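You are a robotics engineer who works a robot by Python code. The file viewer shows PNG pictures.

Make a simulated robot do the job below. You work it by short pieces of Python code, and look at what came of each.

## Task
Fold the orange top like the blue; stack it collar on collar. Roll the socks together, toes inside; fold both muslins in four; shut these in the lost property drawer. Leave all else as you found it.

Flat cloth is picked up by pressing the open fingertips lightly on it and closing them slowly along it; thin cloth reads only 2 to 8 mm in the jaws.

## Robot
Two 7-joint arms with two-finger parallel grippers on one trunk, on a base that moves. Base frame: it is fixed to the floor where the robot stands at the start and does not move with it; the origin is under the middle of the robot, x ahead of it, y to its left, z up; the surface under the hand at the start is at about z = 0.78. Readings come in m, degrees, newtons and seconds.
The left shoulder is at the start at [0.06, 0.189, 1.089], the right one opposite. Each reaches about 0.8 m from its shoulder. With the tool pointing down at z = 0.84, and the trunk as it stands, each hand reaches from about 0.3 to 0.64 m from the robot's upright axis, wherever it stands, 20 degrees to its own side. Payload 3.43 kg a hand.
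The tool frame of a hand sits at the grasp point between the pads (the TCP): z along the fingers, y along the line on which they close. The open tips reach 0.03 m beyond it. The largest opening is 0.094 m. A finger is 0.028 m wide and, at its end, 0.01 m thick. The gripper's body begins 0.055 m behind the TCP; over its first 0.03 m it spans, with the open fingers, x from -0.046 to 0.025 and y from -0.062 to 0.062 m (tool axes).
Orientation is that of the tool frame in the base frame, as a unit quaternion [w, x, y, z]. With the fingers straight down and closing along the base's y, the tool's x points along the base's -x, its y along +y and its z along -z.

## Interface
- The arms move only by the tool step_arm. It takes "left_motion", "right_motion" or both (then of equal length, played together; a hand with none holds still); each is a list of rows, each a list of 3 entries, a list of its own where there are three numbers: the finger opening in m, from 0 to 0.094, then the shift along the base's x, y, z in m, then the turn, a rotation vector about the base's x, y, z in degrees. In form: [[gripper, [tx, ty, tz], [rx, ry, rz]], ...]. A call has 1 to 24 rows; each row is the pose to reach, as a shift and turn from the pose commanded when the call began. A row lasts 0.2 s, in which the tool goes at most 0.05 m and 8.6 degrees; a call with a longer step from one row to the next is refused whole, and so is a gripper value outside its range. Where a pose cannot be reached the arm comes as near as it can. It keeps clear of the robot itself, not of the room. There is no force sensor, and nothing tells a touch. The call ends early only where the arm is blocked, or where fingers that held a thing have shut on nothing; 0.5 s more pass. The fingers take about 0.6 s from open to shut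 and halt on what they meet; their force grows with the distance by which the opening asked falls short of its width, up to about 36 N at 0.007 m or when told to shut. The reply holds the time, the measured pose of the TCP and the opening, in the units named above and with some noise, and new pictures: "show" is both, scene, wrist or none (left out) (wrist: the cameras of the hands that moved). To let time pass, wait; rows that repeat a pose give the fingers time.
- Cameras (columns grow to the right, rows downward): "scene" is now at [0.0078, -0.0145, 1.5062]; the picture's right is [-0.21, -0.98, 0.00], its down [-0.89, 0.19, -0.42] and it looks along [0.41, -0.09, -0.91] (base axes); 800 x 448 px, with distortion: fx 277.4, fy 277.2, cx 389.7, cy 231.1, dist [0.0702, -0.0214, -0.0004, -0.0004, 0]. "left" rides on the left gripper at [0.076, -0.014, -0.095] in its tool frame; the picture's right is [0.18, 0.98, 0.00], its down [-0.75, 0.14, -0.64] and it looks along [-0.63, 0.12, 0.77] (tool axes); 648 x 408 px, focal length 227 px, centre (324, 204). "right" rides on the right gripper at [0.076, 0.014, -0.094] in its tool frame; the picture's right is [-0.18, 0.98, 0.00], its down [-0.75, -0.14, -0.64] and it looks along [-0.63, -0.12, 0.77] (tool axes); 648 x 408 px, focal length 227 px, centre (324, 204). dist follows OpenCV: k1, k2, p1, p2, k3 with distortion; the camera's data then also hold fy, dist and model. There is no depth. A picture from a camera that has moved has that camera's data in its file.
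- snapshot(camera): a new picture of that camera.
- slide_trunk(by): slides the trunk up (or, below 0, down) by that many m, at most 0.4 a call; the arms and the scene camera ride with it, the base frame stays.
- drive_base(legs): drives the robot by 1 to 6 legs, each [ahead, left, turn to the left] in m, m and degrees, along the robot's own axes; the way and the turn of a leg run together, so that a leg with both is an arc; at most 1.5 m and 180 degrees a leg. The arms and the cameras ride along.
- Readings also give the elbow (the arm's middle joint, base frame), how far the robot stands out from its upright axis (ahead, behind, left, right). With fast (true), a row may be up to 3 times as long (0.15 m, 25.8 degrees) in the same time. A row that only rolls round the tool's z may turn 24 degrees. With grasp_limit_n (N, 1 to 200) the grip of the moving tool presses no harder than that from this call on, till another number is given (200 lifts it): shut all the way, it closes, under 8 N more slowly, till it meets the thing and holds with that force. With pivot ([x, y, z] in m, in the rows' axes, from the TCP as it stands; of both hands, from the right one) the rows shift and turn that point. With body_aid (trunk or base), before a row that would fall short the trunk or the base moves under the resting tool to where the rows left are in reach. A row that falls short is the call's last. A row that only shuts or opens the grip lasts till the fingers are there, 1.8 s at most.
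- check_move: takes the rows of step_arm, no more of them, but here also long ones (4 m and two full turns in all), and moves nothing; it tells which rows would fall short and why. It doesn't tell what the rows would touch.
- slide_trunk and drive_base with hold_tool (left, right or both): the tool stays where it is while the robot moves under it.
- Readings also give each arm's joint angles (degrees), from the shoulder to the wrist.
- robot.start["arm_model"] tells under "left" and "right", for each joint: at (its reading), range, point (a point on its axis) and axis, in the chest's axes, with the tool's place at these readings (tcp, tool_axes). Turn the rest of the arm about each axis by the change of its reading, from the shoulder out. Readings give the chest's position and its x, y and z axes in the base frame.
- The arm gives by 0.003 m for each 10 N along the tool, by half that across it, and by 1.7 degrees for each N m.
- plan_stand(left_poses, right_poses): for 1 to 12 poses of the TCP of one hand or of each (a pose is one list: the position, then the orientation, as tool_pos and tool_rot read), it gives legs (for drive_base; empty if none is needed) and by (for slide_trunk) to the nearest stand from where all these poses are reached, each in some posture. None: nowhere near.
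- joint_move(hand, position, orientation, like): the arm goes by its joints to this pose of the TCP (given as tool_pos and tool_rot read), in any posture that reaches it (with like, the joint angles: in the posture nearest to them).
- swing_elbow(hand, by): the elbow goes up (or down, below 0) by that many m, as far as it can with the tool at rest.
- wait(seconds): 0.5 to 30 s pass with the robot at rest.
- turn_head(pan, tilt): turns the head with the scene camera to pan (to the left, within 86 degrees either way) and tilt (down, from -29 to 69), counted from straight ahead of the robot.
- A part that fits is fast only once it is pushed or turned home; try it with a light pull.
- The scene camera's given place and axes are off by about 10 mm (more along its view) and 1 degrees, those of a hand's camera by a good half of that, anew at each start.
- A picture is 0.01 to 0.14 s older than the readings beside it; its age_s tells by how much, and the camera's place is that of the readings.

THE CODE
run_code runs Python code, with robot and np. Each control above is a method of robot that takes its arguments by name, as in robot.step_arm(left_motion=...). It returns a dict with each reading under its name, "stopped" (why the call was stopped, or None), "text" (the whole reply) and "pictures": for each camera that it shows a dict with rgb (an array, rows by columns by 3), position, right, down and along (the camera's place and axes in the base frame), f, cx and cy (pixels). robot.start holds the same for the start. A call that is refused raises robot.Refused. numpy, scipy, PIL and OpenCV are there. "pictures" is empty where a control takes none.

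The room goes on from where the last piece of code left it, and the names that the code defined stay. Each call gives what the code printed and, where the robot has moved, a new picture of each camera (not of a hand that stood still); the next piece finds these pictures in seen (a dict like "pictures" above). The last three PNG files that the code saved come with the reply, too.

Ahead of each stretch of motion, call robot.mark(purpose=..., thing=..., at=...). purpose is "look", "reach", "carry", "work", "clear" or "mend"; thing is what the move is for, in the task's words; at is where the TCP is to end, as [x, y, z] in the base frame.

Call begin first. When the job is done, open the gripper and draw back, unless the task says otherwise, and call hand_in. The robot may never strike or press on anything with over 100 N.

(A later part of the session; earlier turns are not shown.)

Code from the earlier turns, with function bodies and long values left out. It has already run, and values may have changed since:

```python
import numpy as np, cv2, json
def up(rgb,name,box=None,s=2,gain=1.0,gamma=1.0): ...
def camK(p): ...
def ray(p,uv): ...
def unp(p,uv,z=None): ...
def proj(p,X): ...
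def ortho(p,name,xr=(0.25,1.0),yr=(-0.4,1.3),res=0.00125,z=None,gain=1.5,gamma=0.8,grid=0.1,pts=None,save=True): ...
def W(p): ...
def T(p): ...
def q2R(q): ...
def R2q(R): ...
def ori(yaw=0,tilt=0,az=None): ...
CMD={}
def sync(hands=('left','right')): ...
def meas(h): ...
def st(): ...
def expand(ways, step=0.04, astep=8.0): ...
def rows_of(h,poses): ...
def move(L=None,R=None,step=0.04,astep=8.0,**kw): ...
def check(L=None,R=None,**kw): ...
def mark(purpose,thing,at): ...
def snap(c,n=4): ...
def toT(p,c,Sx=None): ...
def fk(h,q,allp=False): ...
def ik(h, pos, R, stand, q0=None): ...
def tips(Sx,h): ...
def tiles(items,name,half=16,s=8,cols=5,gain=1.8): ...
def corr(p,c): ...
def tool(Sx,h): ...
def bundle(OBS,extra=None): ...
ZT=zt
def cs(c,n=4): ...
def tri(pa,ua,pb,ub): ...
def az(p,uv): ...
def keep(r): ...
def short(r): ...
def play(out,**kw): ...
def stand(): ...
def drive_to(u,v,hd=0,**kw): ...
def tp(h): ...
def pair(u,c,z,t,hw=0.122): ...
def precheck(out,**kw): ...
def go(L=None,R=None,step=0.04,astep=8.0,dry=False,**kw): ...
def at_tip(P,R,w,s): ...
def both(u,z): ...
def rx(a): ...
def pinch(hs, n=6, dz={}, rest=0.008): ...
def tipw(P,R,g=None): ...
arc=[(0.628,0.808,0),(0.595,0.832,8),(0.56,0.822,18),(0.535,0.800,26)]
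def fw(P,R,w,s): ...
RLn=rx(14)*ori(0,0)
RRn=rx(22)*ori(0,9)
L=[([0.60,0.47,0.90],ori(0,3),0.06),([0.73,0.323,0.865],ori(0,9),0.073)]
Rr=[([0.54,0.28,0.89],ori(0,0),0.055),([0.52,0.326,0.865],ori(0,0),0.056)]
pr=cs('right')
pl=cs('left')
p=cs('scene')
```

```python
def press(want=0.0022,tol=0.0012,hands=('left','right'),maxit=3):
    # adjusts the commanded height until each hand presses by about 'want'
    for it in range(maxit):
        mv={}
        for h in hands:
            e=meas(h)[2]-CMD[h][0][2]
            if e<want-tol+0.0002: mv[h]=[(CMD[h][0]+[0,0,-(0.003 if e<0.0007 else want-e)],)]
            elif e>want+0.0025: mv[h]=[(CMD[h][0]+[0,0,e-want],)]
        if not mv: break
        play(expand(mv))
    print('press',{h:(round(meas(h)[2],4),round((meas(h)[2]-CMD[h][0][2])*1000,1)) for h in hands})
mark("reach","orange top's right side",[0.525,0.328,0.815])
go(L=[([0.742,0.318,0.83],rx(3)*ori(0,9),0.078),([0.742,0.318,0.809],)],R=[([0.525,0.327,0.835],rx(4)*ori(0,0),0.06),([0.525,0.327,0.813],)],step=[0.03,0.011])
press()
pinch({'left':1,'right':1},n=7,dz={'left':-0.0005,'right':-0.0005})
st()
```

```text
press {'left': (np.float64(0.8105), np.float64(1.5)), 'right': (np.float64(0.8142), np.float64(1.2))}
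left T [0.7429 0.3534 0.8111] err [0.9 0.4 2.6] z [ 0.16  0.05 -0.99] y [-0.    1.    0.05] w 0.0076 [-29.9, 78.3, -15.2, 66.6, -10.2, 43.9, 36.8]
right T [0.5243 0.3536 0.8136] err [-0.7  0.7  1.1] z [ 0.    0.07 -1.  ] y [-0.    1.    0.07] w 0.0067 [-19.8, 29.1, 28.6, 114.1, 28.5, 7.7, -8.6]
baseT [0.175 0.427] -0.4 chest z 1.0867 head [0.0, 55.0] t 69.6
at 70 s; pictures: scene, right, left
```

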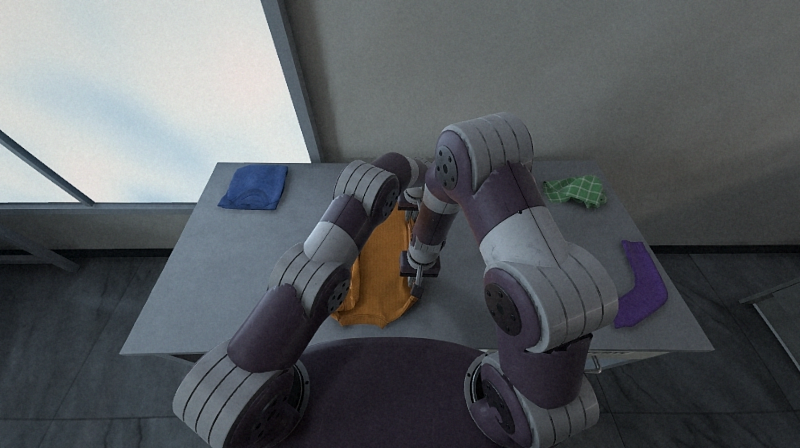

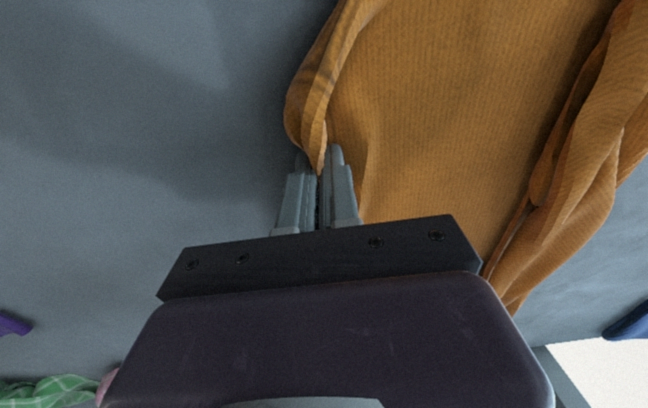

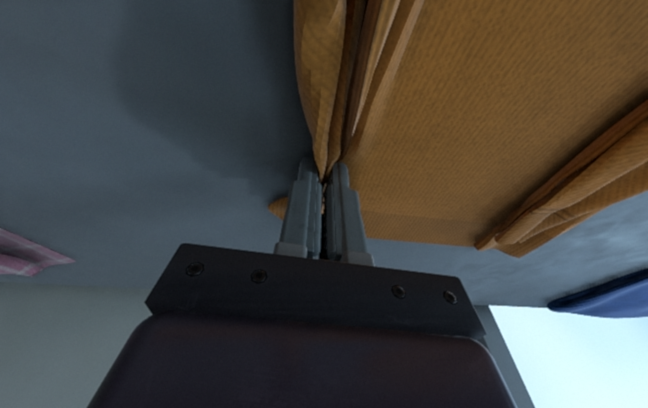

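```python
arc=[(0.359,0.808,0),(0.39,0.831,-8),(0.423,0.822,-18),(0.446,0.801,-26)]
L=[tipw([0.747,v,z],rx(a*1.3)*ori(0,9)) for v,z,a in arc]
Rr=[tipw([0.525,v,z+0.004],rx(a*0.7)*ori(0,0)) for v,z,a in arc]
mark("work","orange top (fold the right side in)",L[-1][0])
go(L=L,R=Rr,step=0.018)
st()
pr=cs('right'); pl=cs('left'); p=cs('scene')
ortho(p,'a.png',xr=(0.3,0.9),yr=(0.2,0.8),res=0.0007,gain=1.5,z=ZT+0.008,grid=0.05)
ortho(pr,'b.png',xr=(0.40,0.70),yr=(0.32,0.62),res=0.0004,z=ZT+.01,grid=0.02,gain=1.4,pts=tp('right'))
ortho(pl,'c.png',xr=(0.62,0.88),yr=(0.32,0.62),res=0.0004,z=ZT+.012,grid=0.02,gain=1.6,pts=tp('left'))
```

```text
left T [0.7425 0.4646 0.8254] err [ 0.2  2.1 -0.2] z [ 0.16 -0.55 -0.82] y [ 0.    0.83 -0.56] w 0.0073 [-4.6, 65.9, -7.4, 89.4, 63.8, 36.8, -47.1]
right T [0.5249 0.4562 0.8336] err [-0.1  0.9  0.1] z [-0.   -0.31 -0.95] y [-0.    0.95 -0.31] w 0.0067 [-44.7, 46.0, 7.3, 103.5, -21.1, 38.1, 62.9]
baseT [0.175 0.427] -0.4 chest z 1.0867 head [0.0, 55.0] t 73.1
at 73 s; pictures: scene, right, left, a.png, b.png, c.png
```

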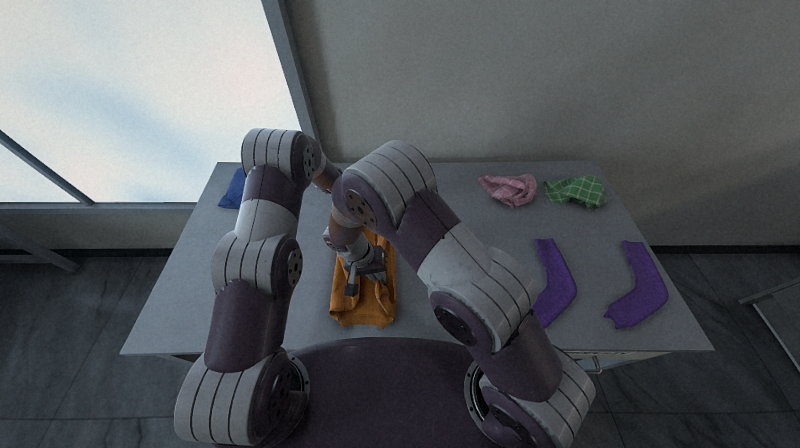

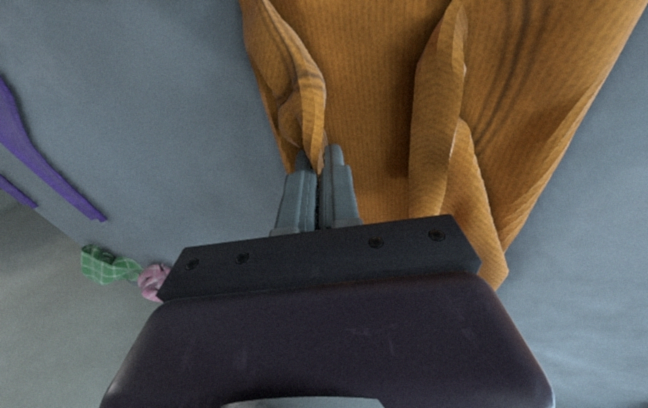

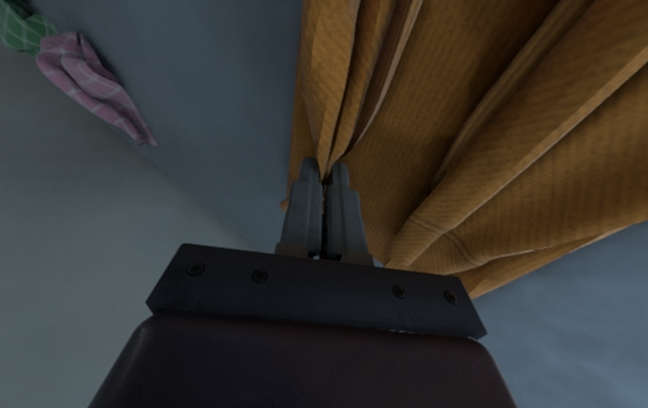

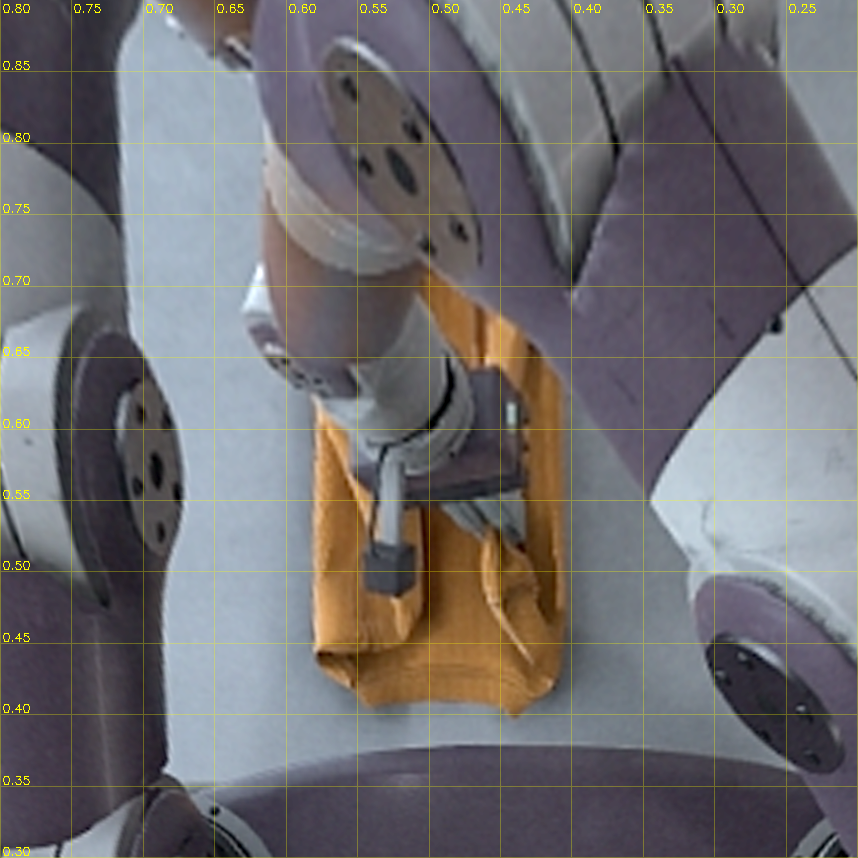

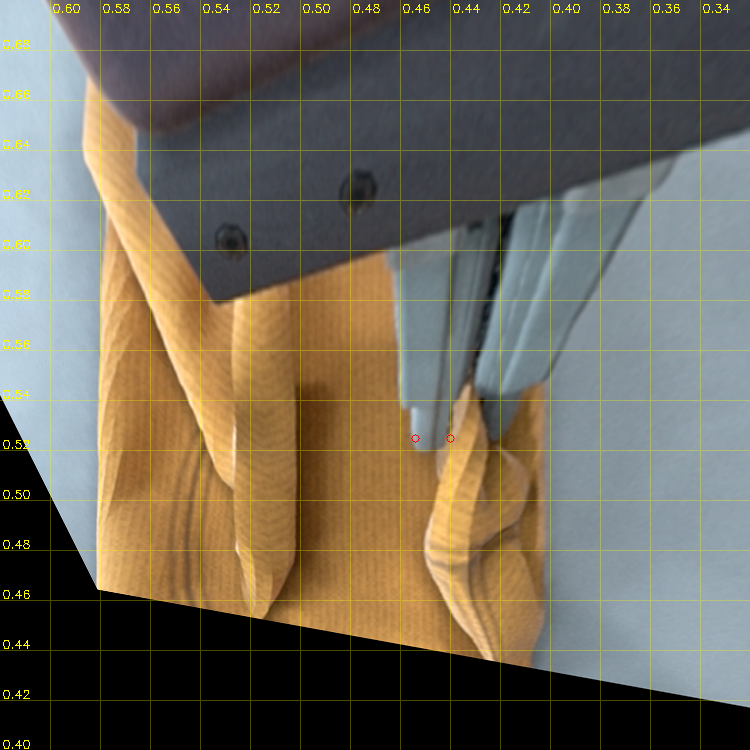

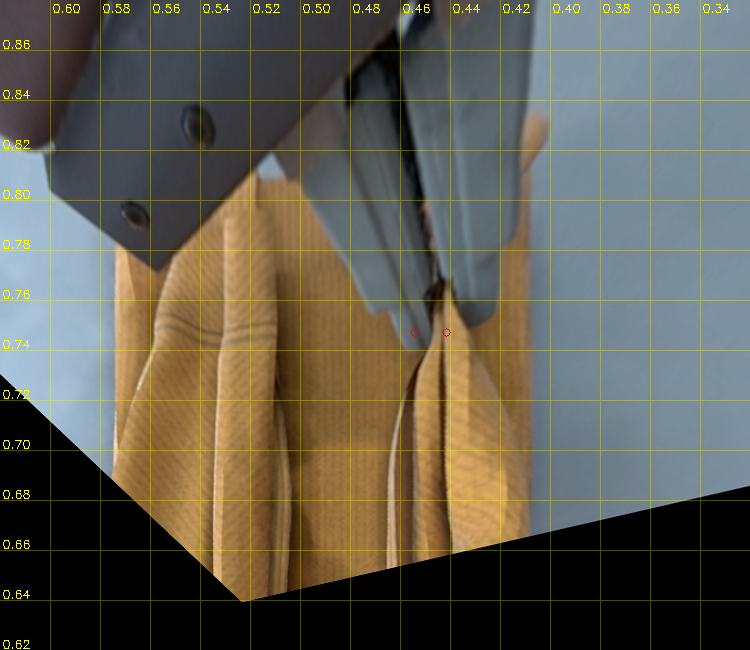

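```python
L=[fw([0.747,0.444,0.806],rx(-24)*ori(0,9),0.022,-1),fw([0.747,0.472,0.805],rx(-18)*ori(0,9),0.022,-1),fw([0.747,0.48,0.855],rx(-10)*ori(0,9),0.022,-1),([0.60,0.58,0.89],ori(-45,0),0.05)]
Rr=[fw([0.525,0.444,0.809],rx(-14)*ori(0,0),0.022,-1),fw([0.525,0.47,0.809],rx(-8)*ori(0,0),0.022,-1),fw([0.525,0.472,0.86],rx(-4)*ori(0,0),0.022,-1),([0.535,0.33,0.89],ori(45,0),0.05)]
mark("clear","orange top",L[-1][0])
go(L=L,R=Rr,step=[0.01,0.012,0.03,0.04])
st()
pr=cs('right'); pl=cs('left'); p=cs('scene')
ortho(p,'a.png',xr=(0.3,0.9),yr=(0.2,0.8),res=0.0007,gain=1.5,z=ZT+0.012,grid=0.05)
ortho(pr,'c.png',xr=(0.38,0.88),yr=(0.3,0.65),res=0.0005,z=ZT+.015,grid=0.05,gain=1.4)
```

```text
left T [0.5999 0.582  0.8899] err [-0.1  2.  -0.1] z [-0.   -0.01 -1.  ] y [ 0.71  0.71 -0.01] w 0.05 [-5.0, 37.2, -3.0, 120.3, 0.8, 25.4, -40.5]
right T [0.5352 0.3305 0.8906] err [0.2 0.5 0.6] z [ 0.  0. -1.] y [-0.71  0.71 -0.  ] w 0.0497 [-17.4, 24.8, 10.8, 125.0, 0.0, 19.3, -27.8]
baseT [0.175 0.427] -0.4 chest z 1.0866 head [0.0, 55.0] t 76.3
at 76 s; pictures: scene, right, left, a.png, c.png
```

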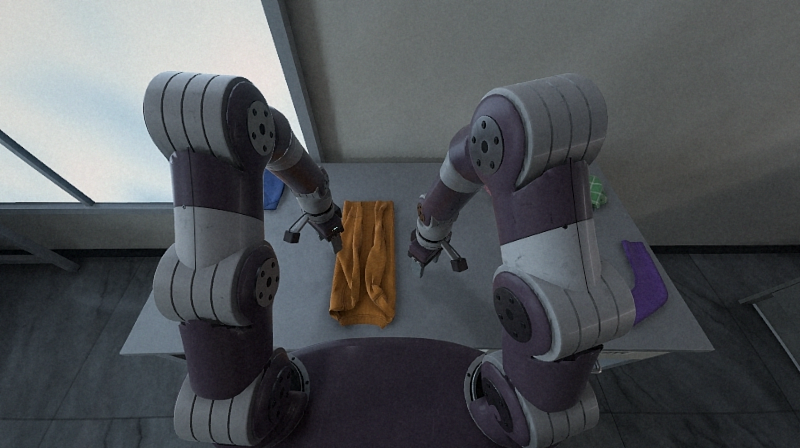

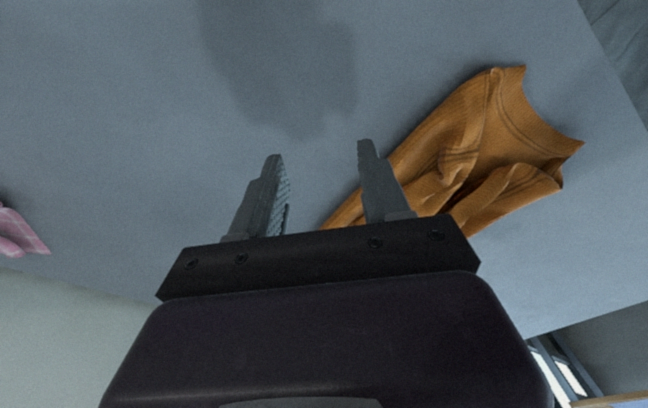

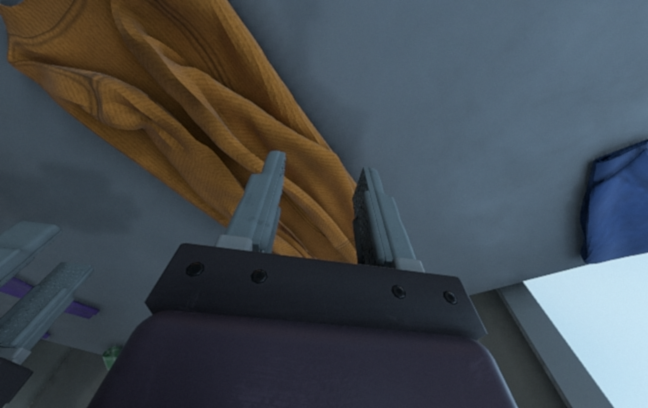

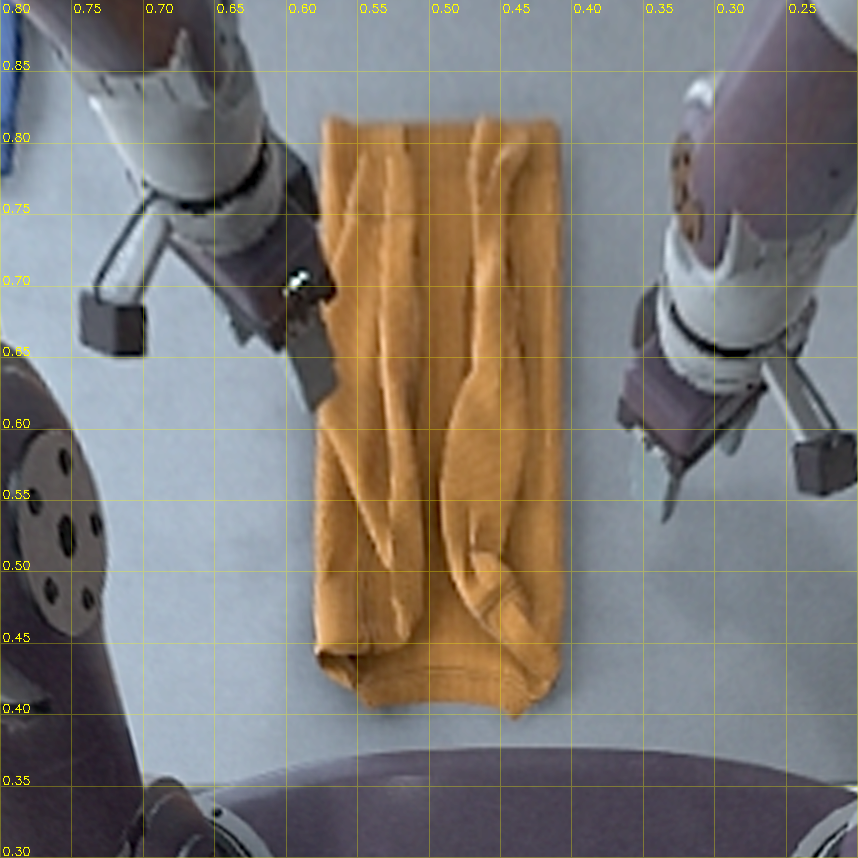

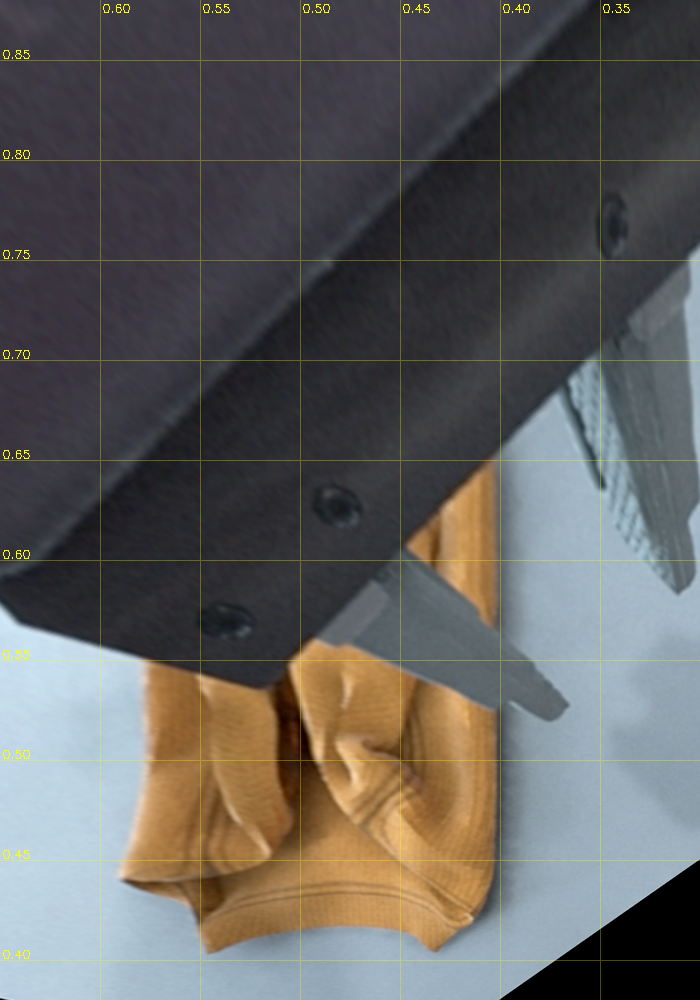

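```python
mark("reach","orange top's shoulders",[0.438,0.556,0.81])
drive_to(0.125,0.493)
L=[([0.445,0.558,0.855],ori(-90,0,0),0.06)]
Rr=[([0.44,0.430,0.86],ori(90,0,0),0.064)]
arc=[(0.47,0.785,3),(0.478,0.81,3),(0.515,0.868,3),(0.58,0.912,3),(0.655,0.918,4),(0.72,0.875,6),(0.748,0.825,7)]
L2=[tipw([u,0.556,z],ori(-90,t,0)) for u,z,t in arc]; R2=[tipw([u,0.432,z+0.004],ori(90,t,0)) for u,z,t in arc]
go(L=L+L2,R=Rr+R2,dry=True)
go(L=L,R=Rr)
st()
pr=cs('right'); pl=cs('left')
ortho(pr,'b.png',xr=(0.36,0.56),yr=(0.36,0.62),res=0.0004,z=ZT+.012,grid=0.02,gain=1.4,pts=tp('right'))
ortho(pl,'c.png',xr=(0.36,0.56),yr=(0.36,0.62),res=0.0004,z=ZT+.012,grid=0.02,gain=1.6,pts=tp('left'))
```

```text
ok
left T [0.4446 0.5571 0.8546] err [-0.4 -0.9 -0.4] z [ 0. -0. -1.] y [ 1. -0.  0.] w 0.0599 [-26.1, 33.0, 5.3, 133.6, 0.3, 7.7, -64.6]
right T [0.4405 0.4282 0.8599] err [ 0.5 -1.8 -0.1] z [-0.  0. -1.] y [-1.  0.  0.] w 0.0637 [-25.9, 25.4, 16.1, 128.6, 0.8, 9.9, -64.5]
baseT [0.126 0.493] 0.4 chest z 1.0867 head [0.0, 55.0] t 79.4
at 79 s; pictures: scene, right, left, b.png, c.png
```

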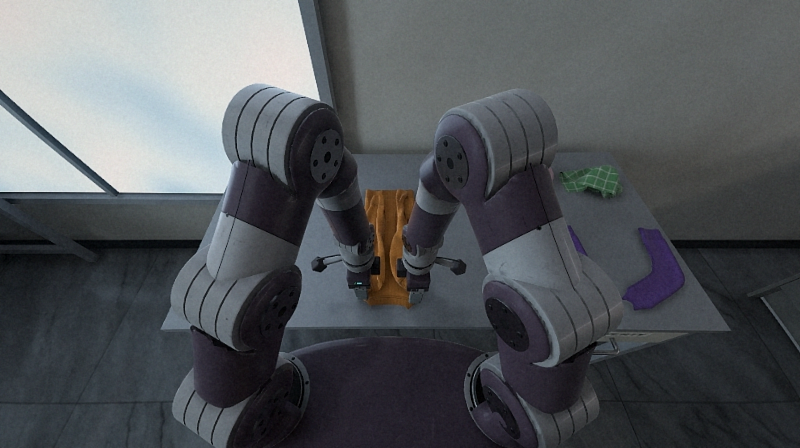

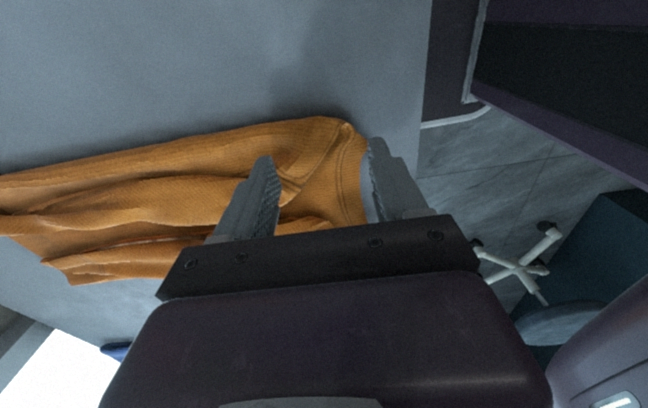

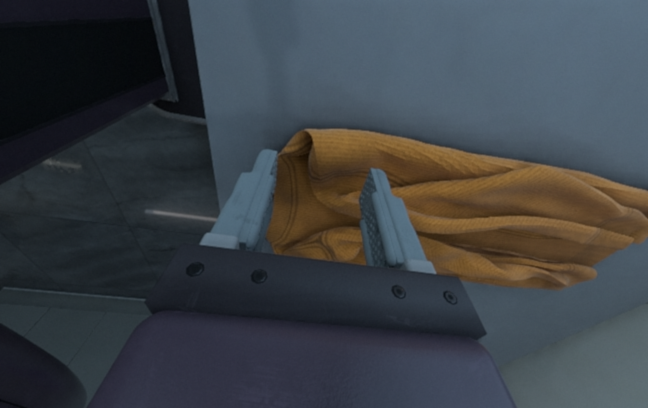

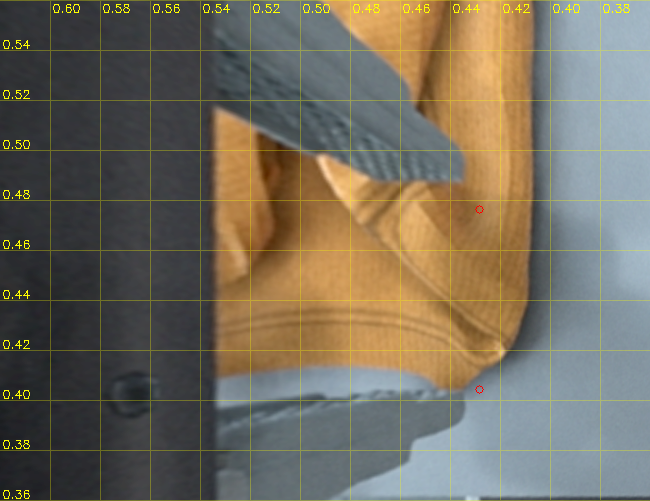

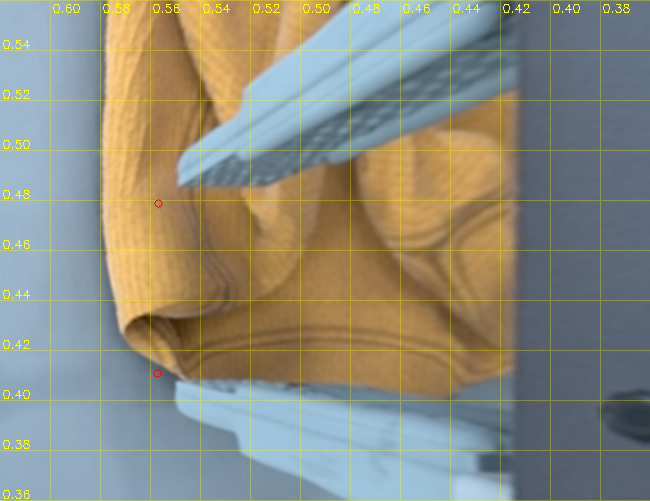

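```python
go(L=[([0.428,0.555,0.83],ori(-90,3,0),0.06),([0.428,0.555,0.8085],)],R=[([0.426,0.432,0.835],ori(90,3,0),0.06),([0.426,0.432,0.812],)],step=[0.03,0.011])
press()
pinch({'left':1,'right':-1},n=6,dz={'left':-0.0005,'right':-0.0005})
st()
```

```text
press {'left': (np.float64(0.8115), np.float64(3.0)), 'right': (np.float64(0.8142), np.float64(2.2))}
left T [0.453  0.5537 0.8116] err [-1.  -1.3  3.6] z [ 0.05 -0.   -1.  ] y [ 1.   -0.    0.05] w 0.0054 [-26.8, 28.2, 29.4, 117.4, -27.7, 2.4, -36.0]
right T [0.4507 0.431  0.8154] err [-1.3 -1.   3.9] z [ 0.06  0.   -1.  ] y [-1.    0.   -0.06] w 0.0054 [-26.4, 23.5, 35.4, 114.9, -22.0, 3.4, -41.4]
baseT [0.126 0.493] 0.4 chest z 1.0868 head [0.0, 55.0] t 82.8
at 83 s; pictures: scene, right, left
```

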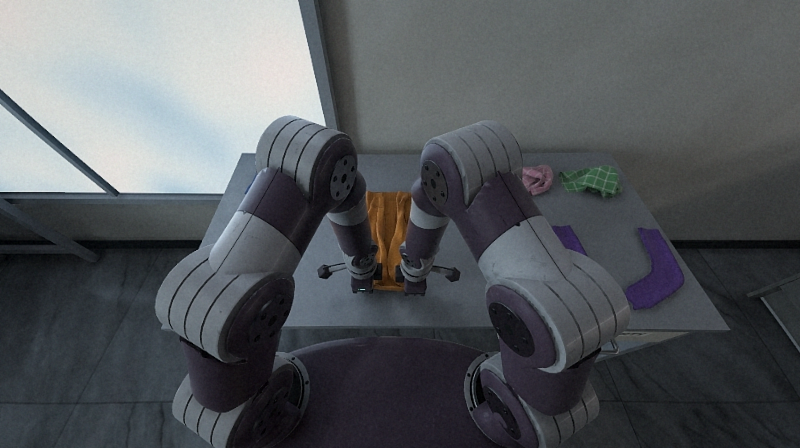

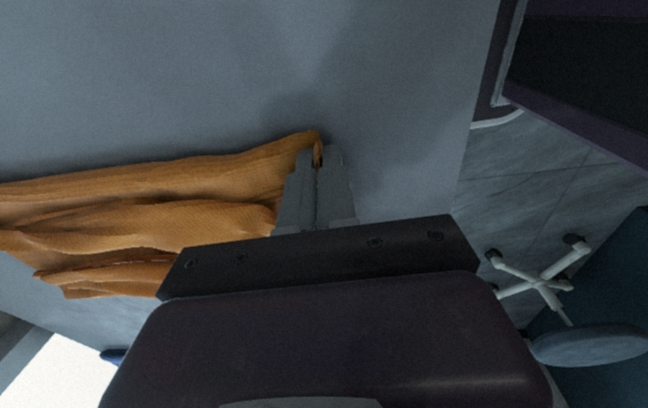

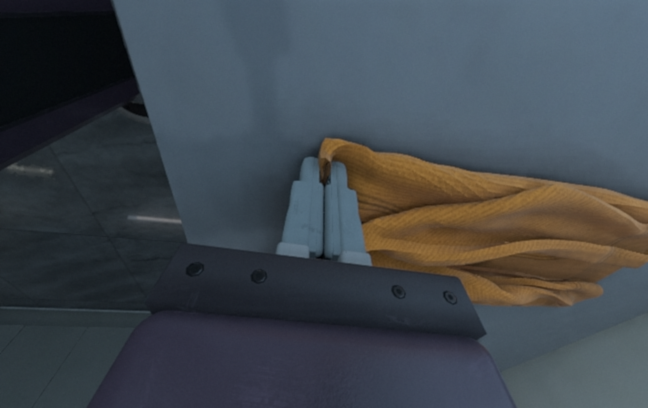

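```python
arc=[(0.462,0.805,1),(0.49,0.862,-2),(0.545,0.915,-2),(0.62,0.938,0),(0.69,0.915,3),(0.735,0.866,5),(0.752,0.826,6)]
L2=[tipw([u,0.555,z],ori(-90,t,0)) for u,z,t in arc]; R2=[tipw([u,0.432,z+0.004],ori(90,t,0)) for u,z,t in arc]
mark("work","orange top (fold in half)",L2[-1][0])
go(L=L2,R=R2,step=0.028)
st()
pr=cs('right'); pl=cs('left'); p=cs('scene')
ortho(p,'a.png',xr=(0.5,0.9),yr=(0.3,0.7),res=0.0006,gain=1.5,z=ZT+0.025,grid=0.05)
up(pr['rgb'],'b.png',(150,30,550,270),3,1.5,0.85); up(pl['rgb'],'c.png',(100,30,500,270),3,1.8,0.85)
```

```text
left T [0.7494 0.5537 0.855 ] err [ 0.5 -1.3 -0.8] z [ 0.1   0.   -0.99] y [0.99 0.   0.1 ] w 0.0051 [-13.7, 72.2, -9.1, 60.2, -2.0, 50.9, -75.1]
right T [0.7494 0.4309 0.8595] err [ 0.6 -1.1 -0.3] z [ 0.1 -0.  -1. ] y [-1.   -0.01 -0.1 ] w 0.0051 [-13.0, 70.9, -8.0, 60.2, -1.8, 51.3, -76.0]
baseT [0.126 0.493] 0.4 chest z 1.0905 head [0.0, 55.0] t 87.2
at 87 s; pictures: scene, right, left, a.png, b.png, c.png
```

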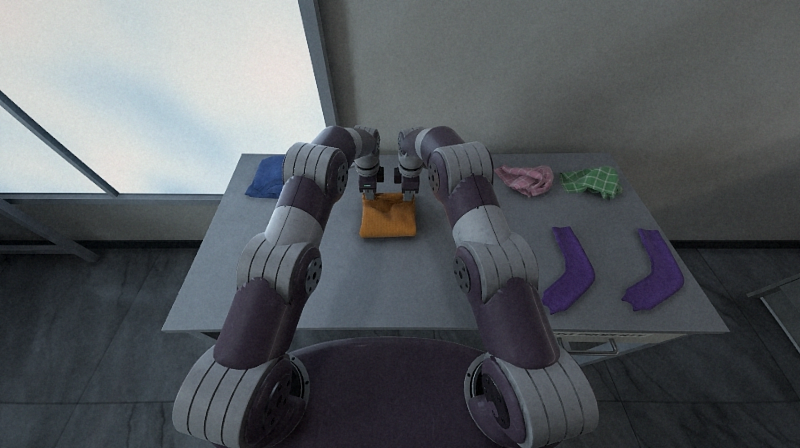

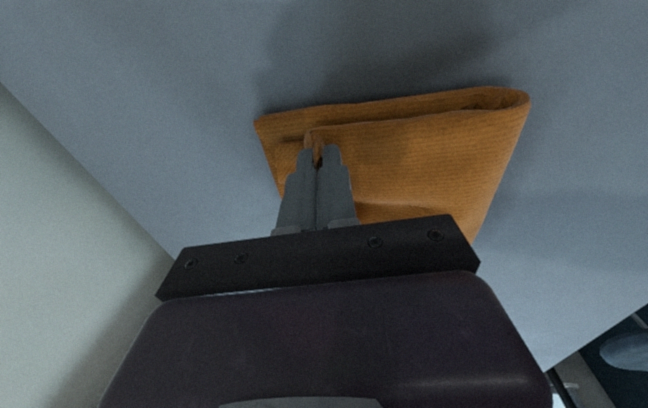

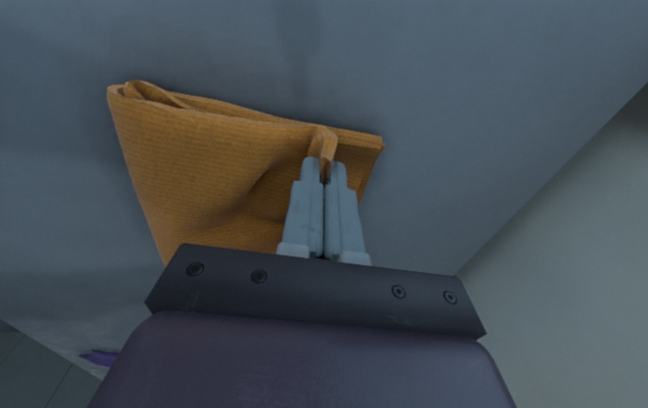

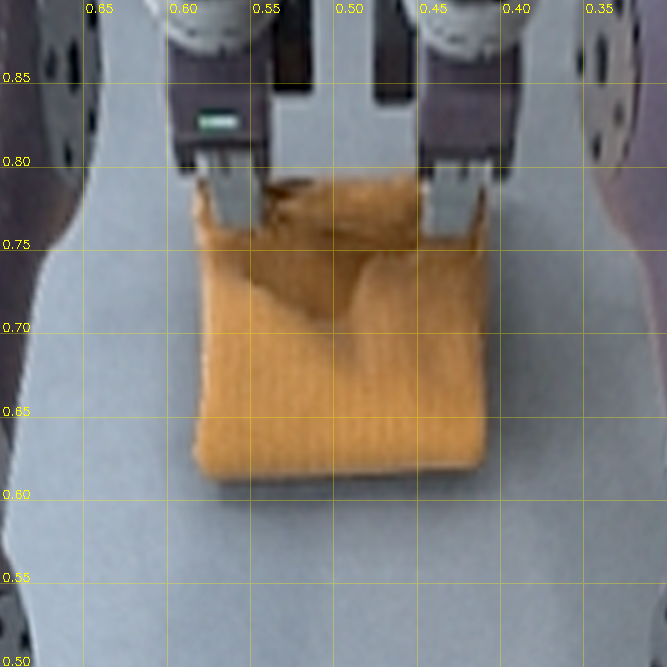

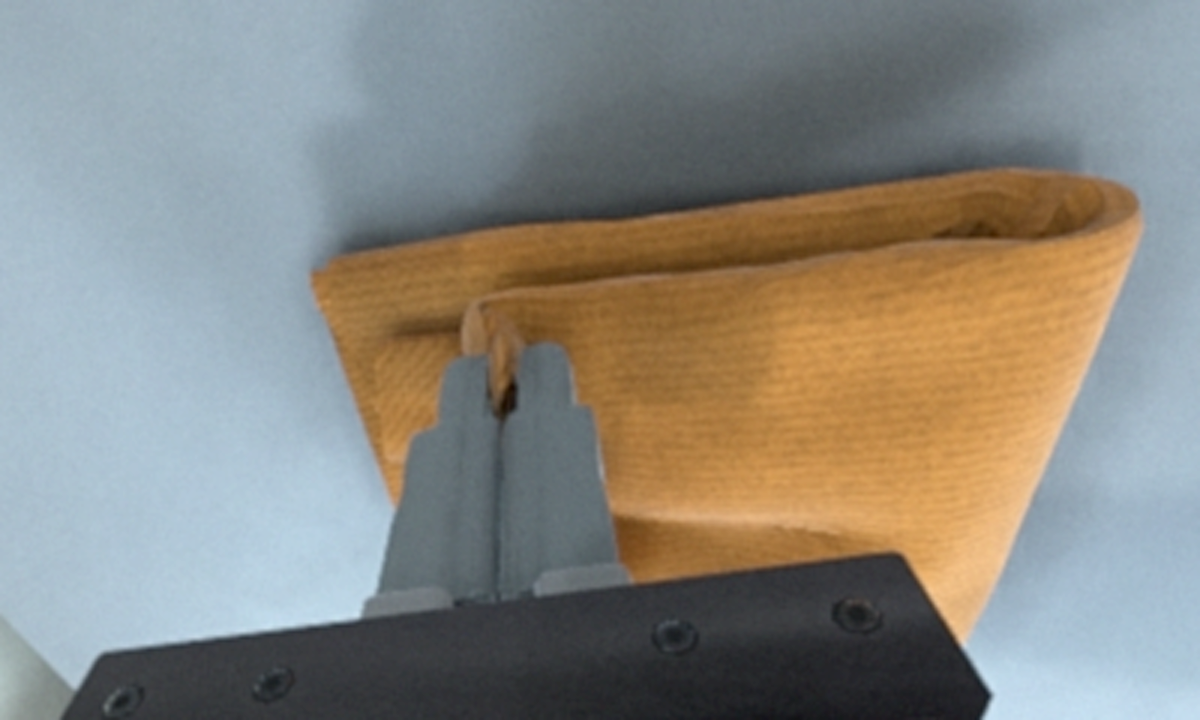

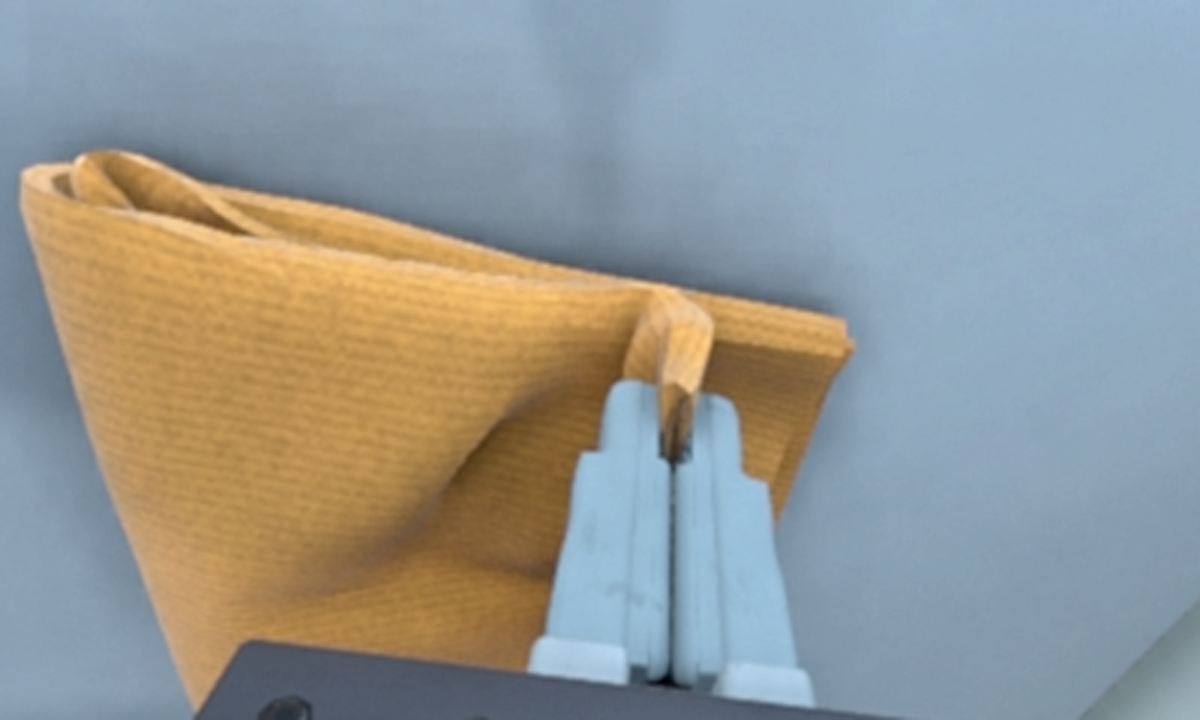

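```python
RLn=ori(-90,14,0); RRn=ori(90,14,0)
L=[tipw([0.754,0.555,0.815],ori(-90,8,0)),fw([0.751,0.555,0.815],RLn,0.05,-1)]
Rr=[tipw([0.754,0.432,0.819],ori(90,8,0)),fw([0.751,0.432,0.819],RRn,0.05,1)]
go(L=L,R=Rr,step=[0.012,0.008])
st()
pr=cs('right'); pl=cs('left'); p=cs('scene')
ortho(p,'a.png',xr=(0.5,0.9),yr=(0.3,0.7),res=0.0006,gain=1.5,z=ZT+0.025,grid=0.05)
up(pr['rgb'],'b.png',(150,30,550,270),3,1.5,0.85); up(pl['rgb'],'c.png',(100,30,500,270),3,1.8,0.85)
```

```text
left T [0.7683 0.5544 0.8499] err [ 0.3 -0.6 -0.3] z [ 0.24  0.   -0.97] y [ 0.97 -0.    0.24] w 0.0502 [-13.8, 70.2, -7.2, 64.0, -5.4, 39.3, -72.8]
right T [0.7685 0.4313 0.8532] err [ 0.5 -0.7 -1. ] z [ 0.24  0.   -0.97] y [-0.97 -0.   -0.24] w 0.0505 [-13.2, 69.2, -6.1, 63.6, -5.0, 40.0, -73.3]
baseT [0.126 0.493] 0.4 chest z 1.0904 head [0.0, 55.0] t 89.1
at 89 s; pictures: scene, right, left, a.png, b.png, c.png
```

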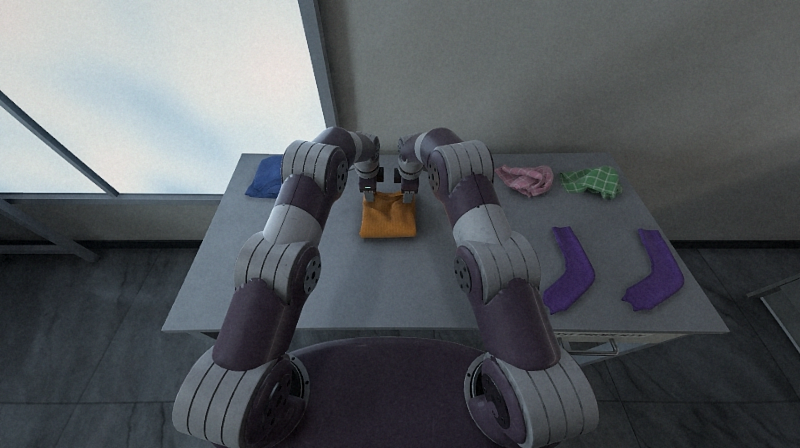

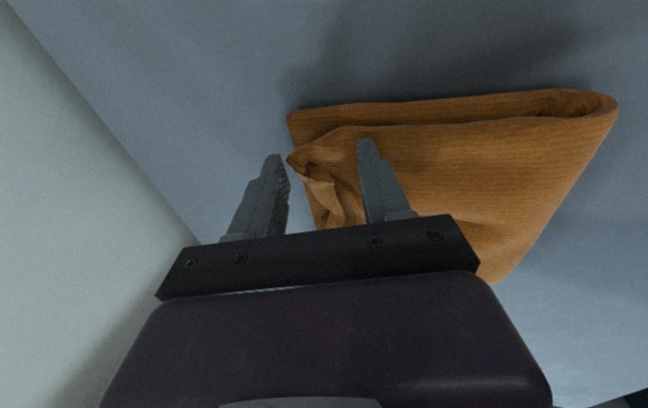

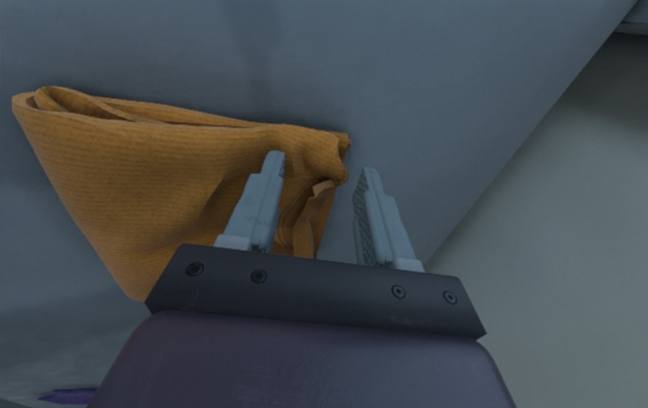

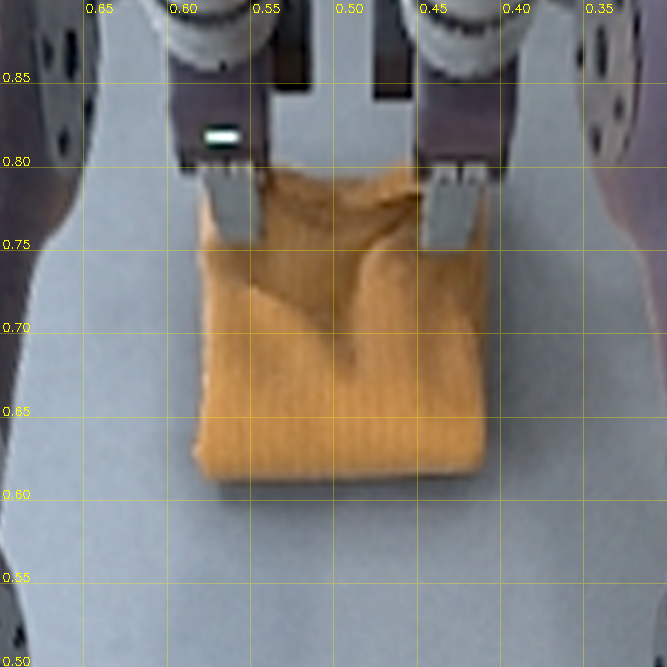

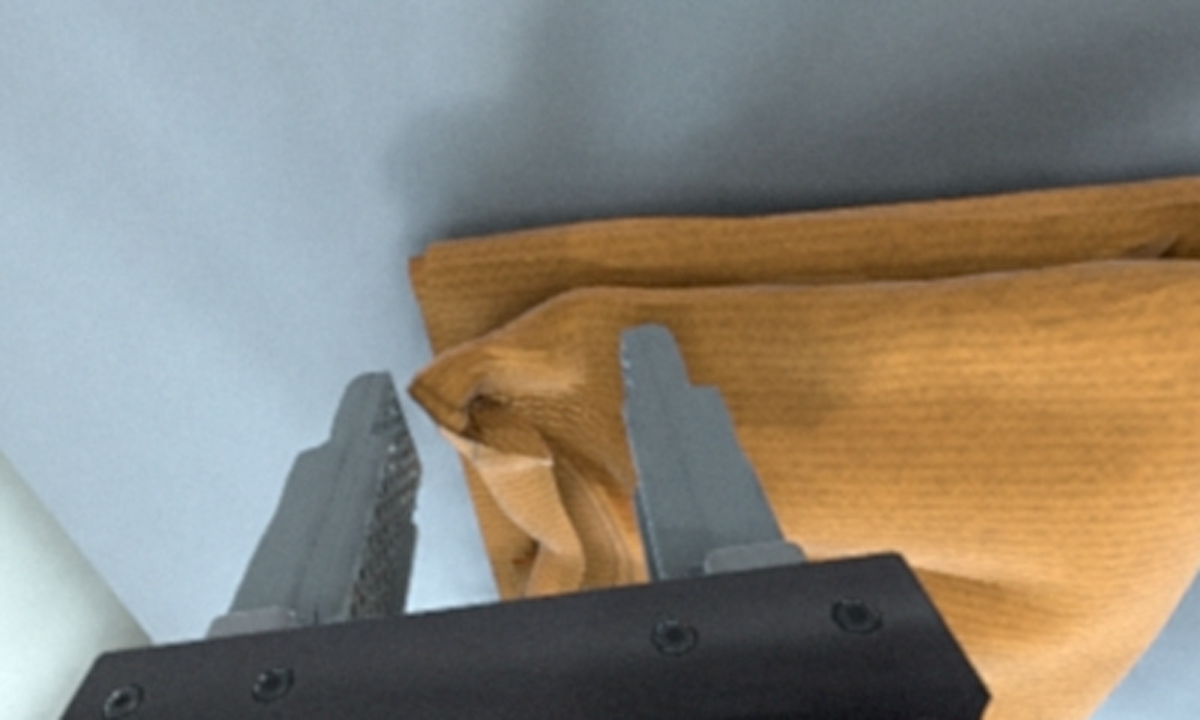

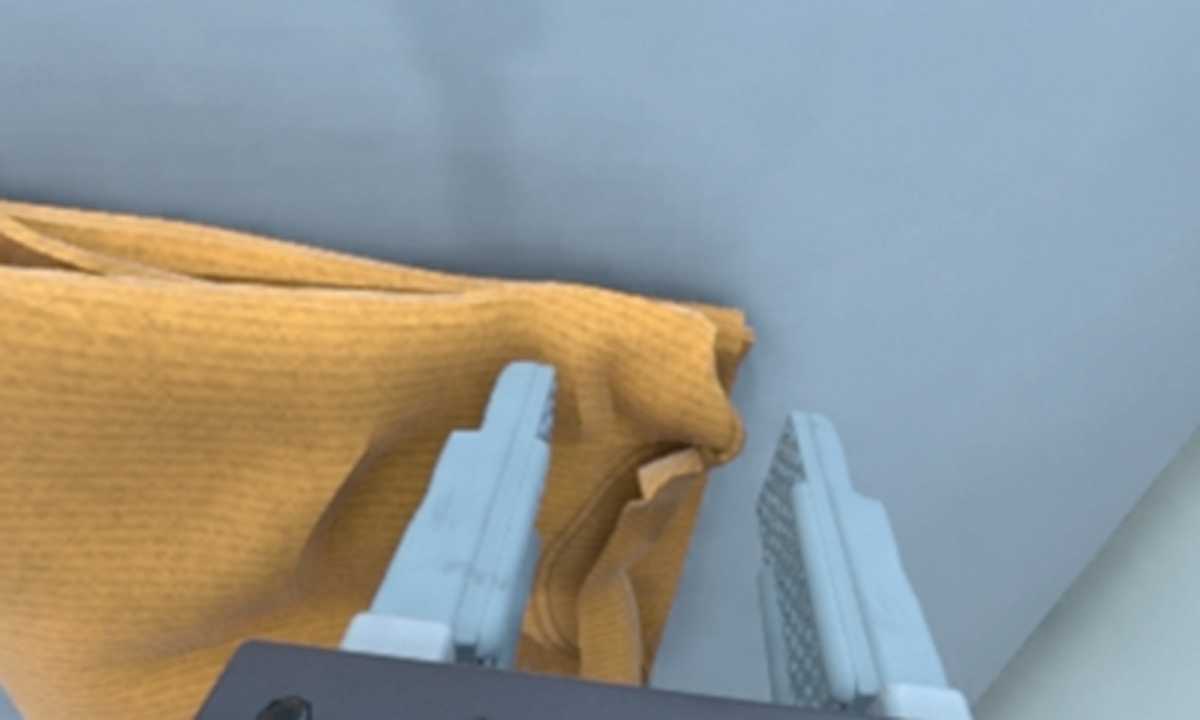

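```python
RL2=ori(-90,24,0); RR2=ori(90,24,0)
L=[fw([0.758,0.548,0.804],ori(-90,16,0),0.05,-1),fw([0.822,0.548,0.802],RL2,0.05,-1),fw([0.822,0.555,0.85],RL2,0.05,-1)]
Rr=[fw([0.758,0.44,0.808],ori(90,16,0),0.05,1),fw([0.822,0.44,0.806],RR2,0.05,1),fw([0.822,0.433,0.854],RR2,0.05,1)]
mark("work","orange top's collar (brush flat)",L[1][0])
go(L=L,R=Rr,step=[0.012,0.014,0.03])
st()
pr=cs('right'); pl=cs('left'); p=cs('scene')
ortho(p,'a.png',xr=(0.5,0.9),yr=(0.3,0.7),res=0.0006,gain=1.5,z=ZT+0.025,grid=0.05)
up(pr['rgb'],'b.png',(250,30,648,270),3,1.5,0.85); up(pl['rgb'],'c.png',(0,30,400,270),3,1.8,0.85)
```

```text
left T [0.8337 0.5543 0.8877] err [ 1.1 -0.7  0.1] z [ 0.41 -0.   -0.91] y [ 0.91 -0.    0.41] w 0.0502 [-13.0, 77.2, -10.9, 48.2, -7.4, 42.2, -72.8]
right T [0.8324 0.4322 0.8909] err [-0.2 -0.8 -0.7] z [ 0.4  -0.   -0.91] y [-0.91 -0.   -0.4 ] w 0.0505 [-12.7, 75.4, -9.7, 49.5, -8.0, 41.5, -72.5]
baseT [0.126 0.493] 0.4 chest z 1.0904 head [0.0, 55.0] t 91.4
at 92 s; pictures: scene, right, left, a.png, b.png, c.png
```

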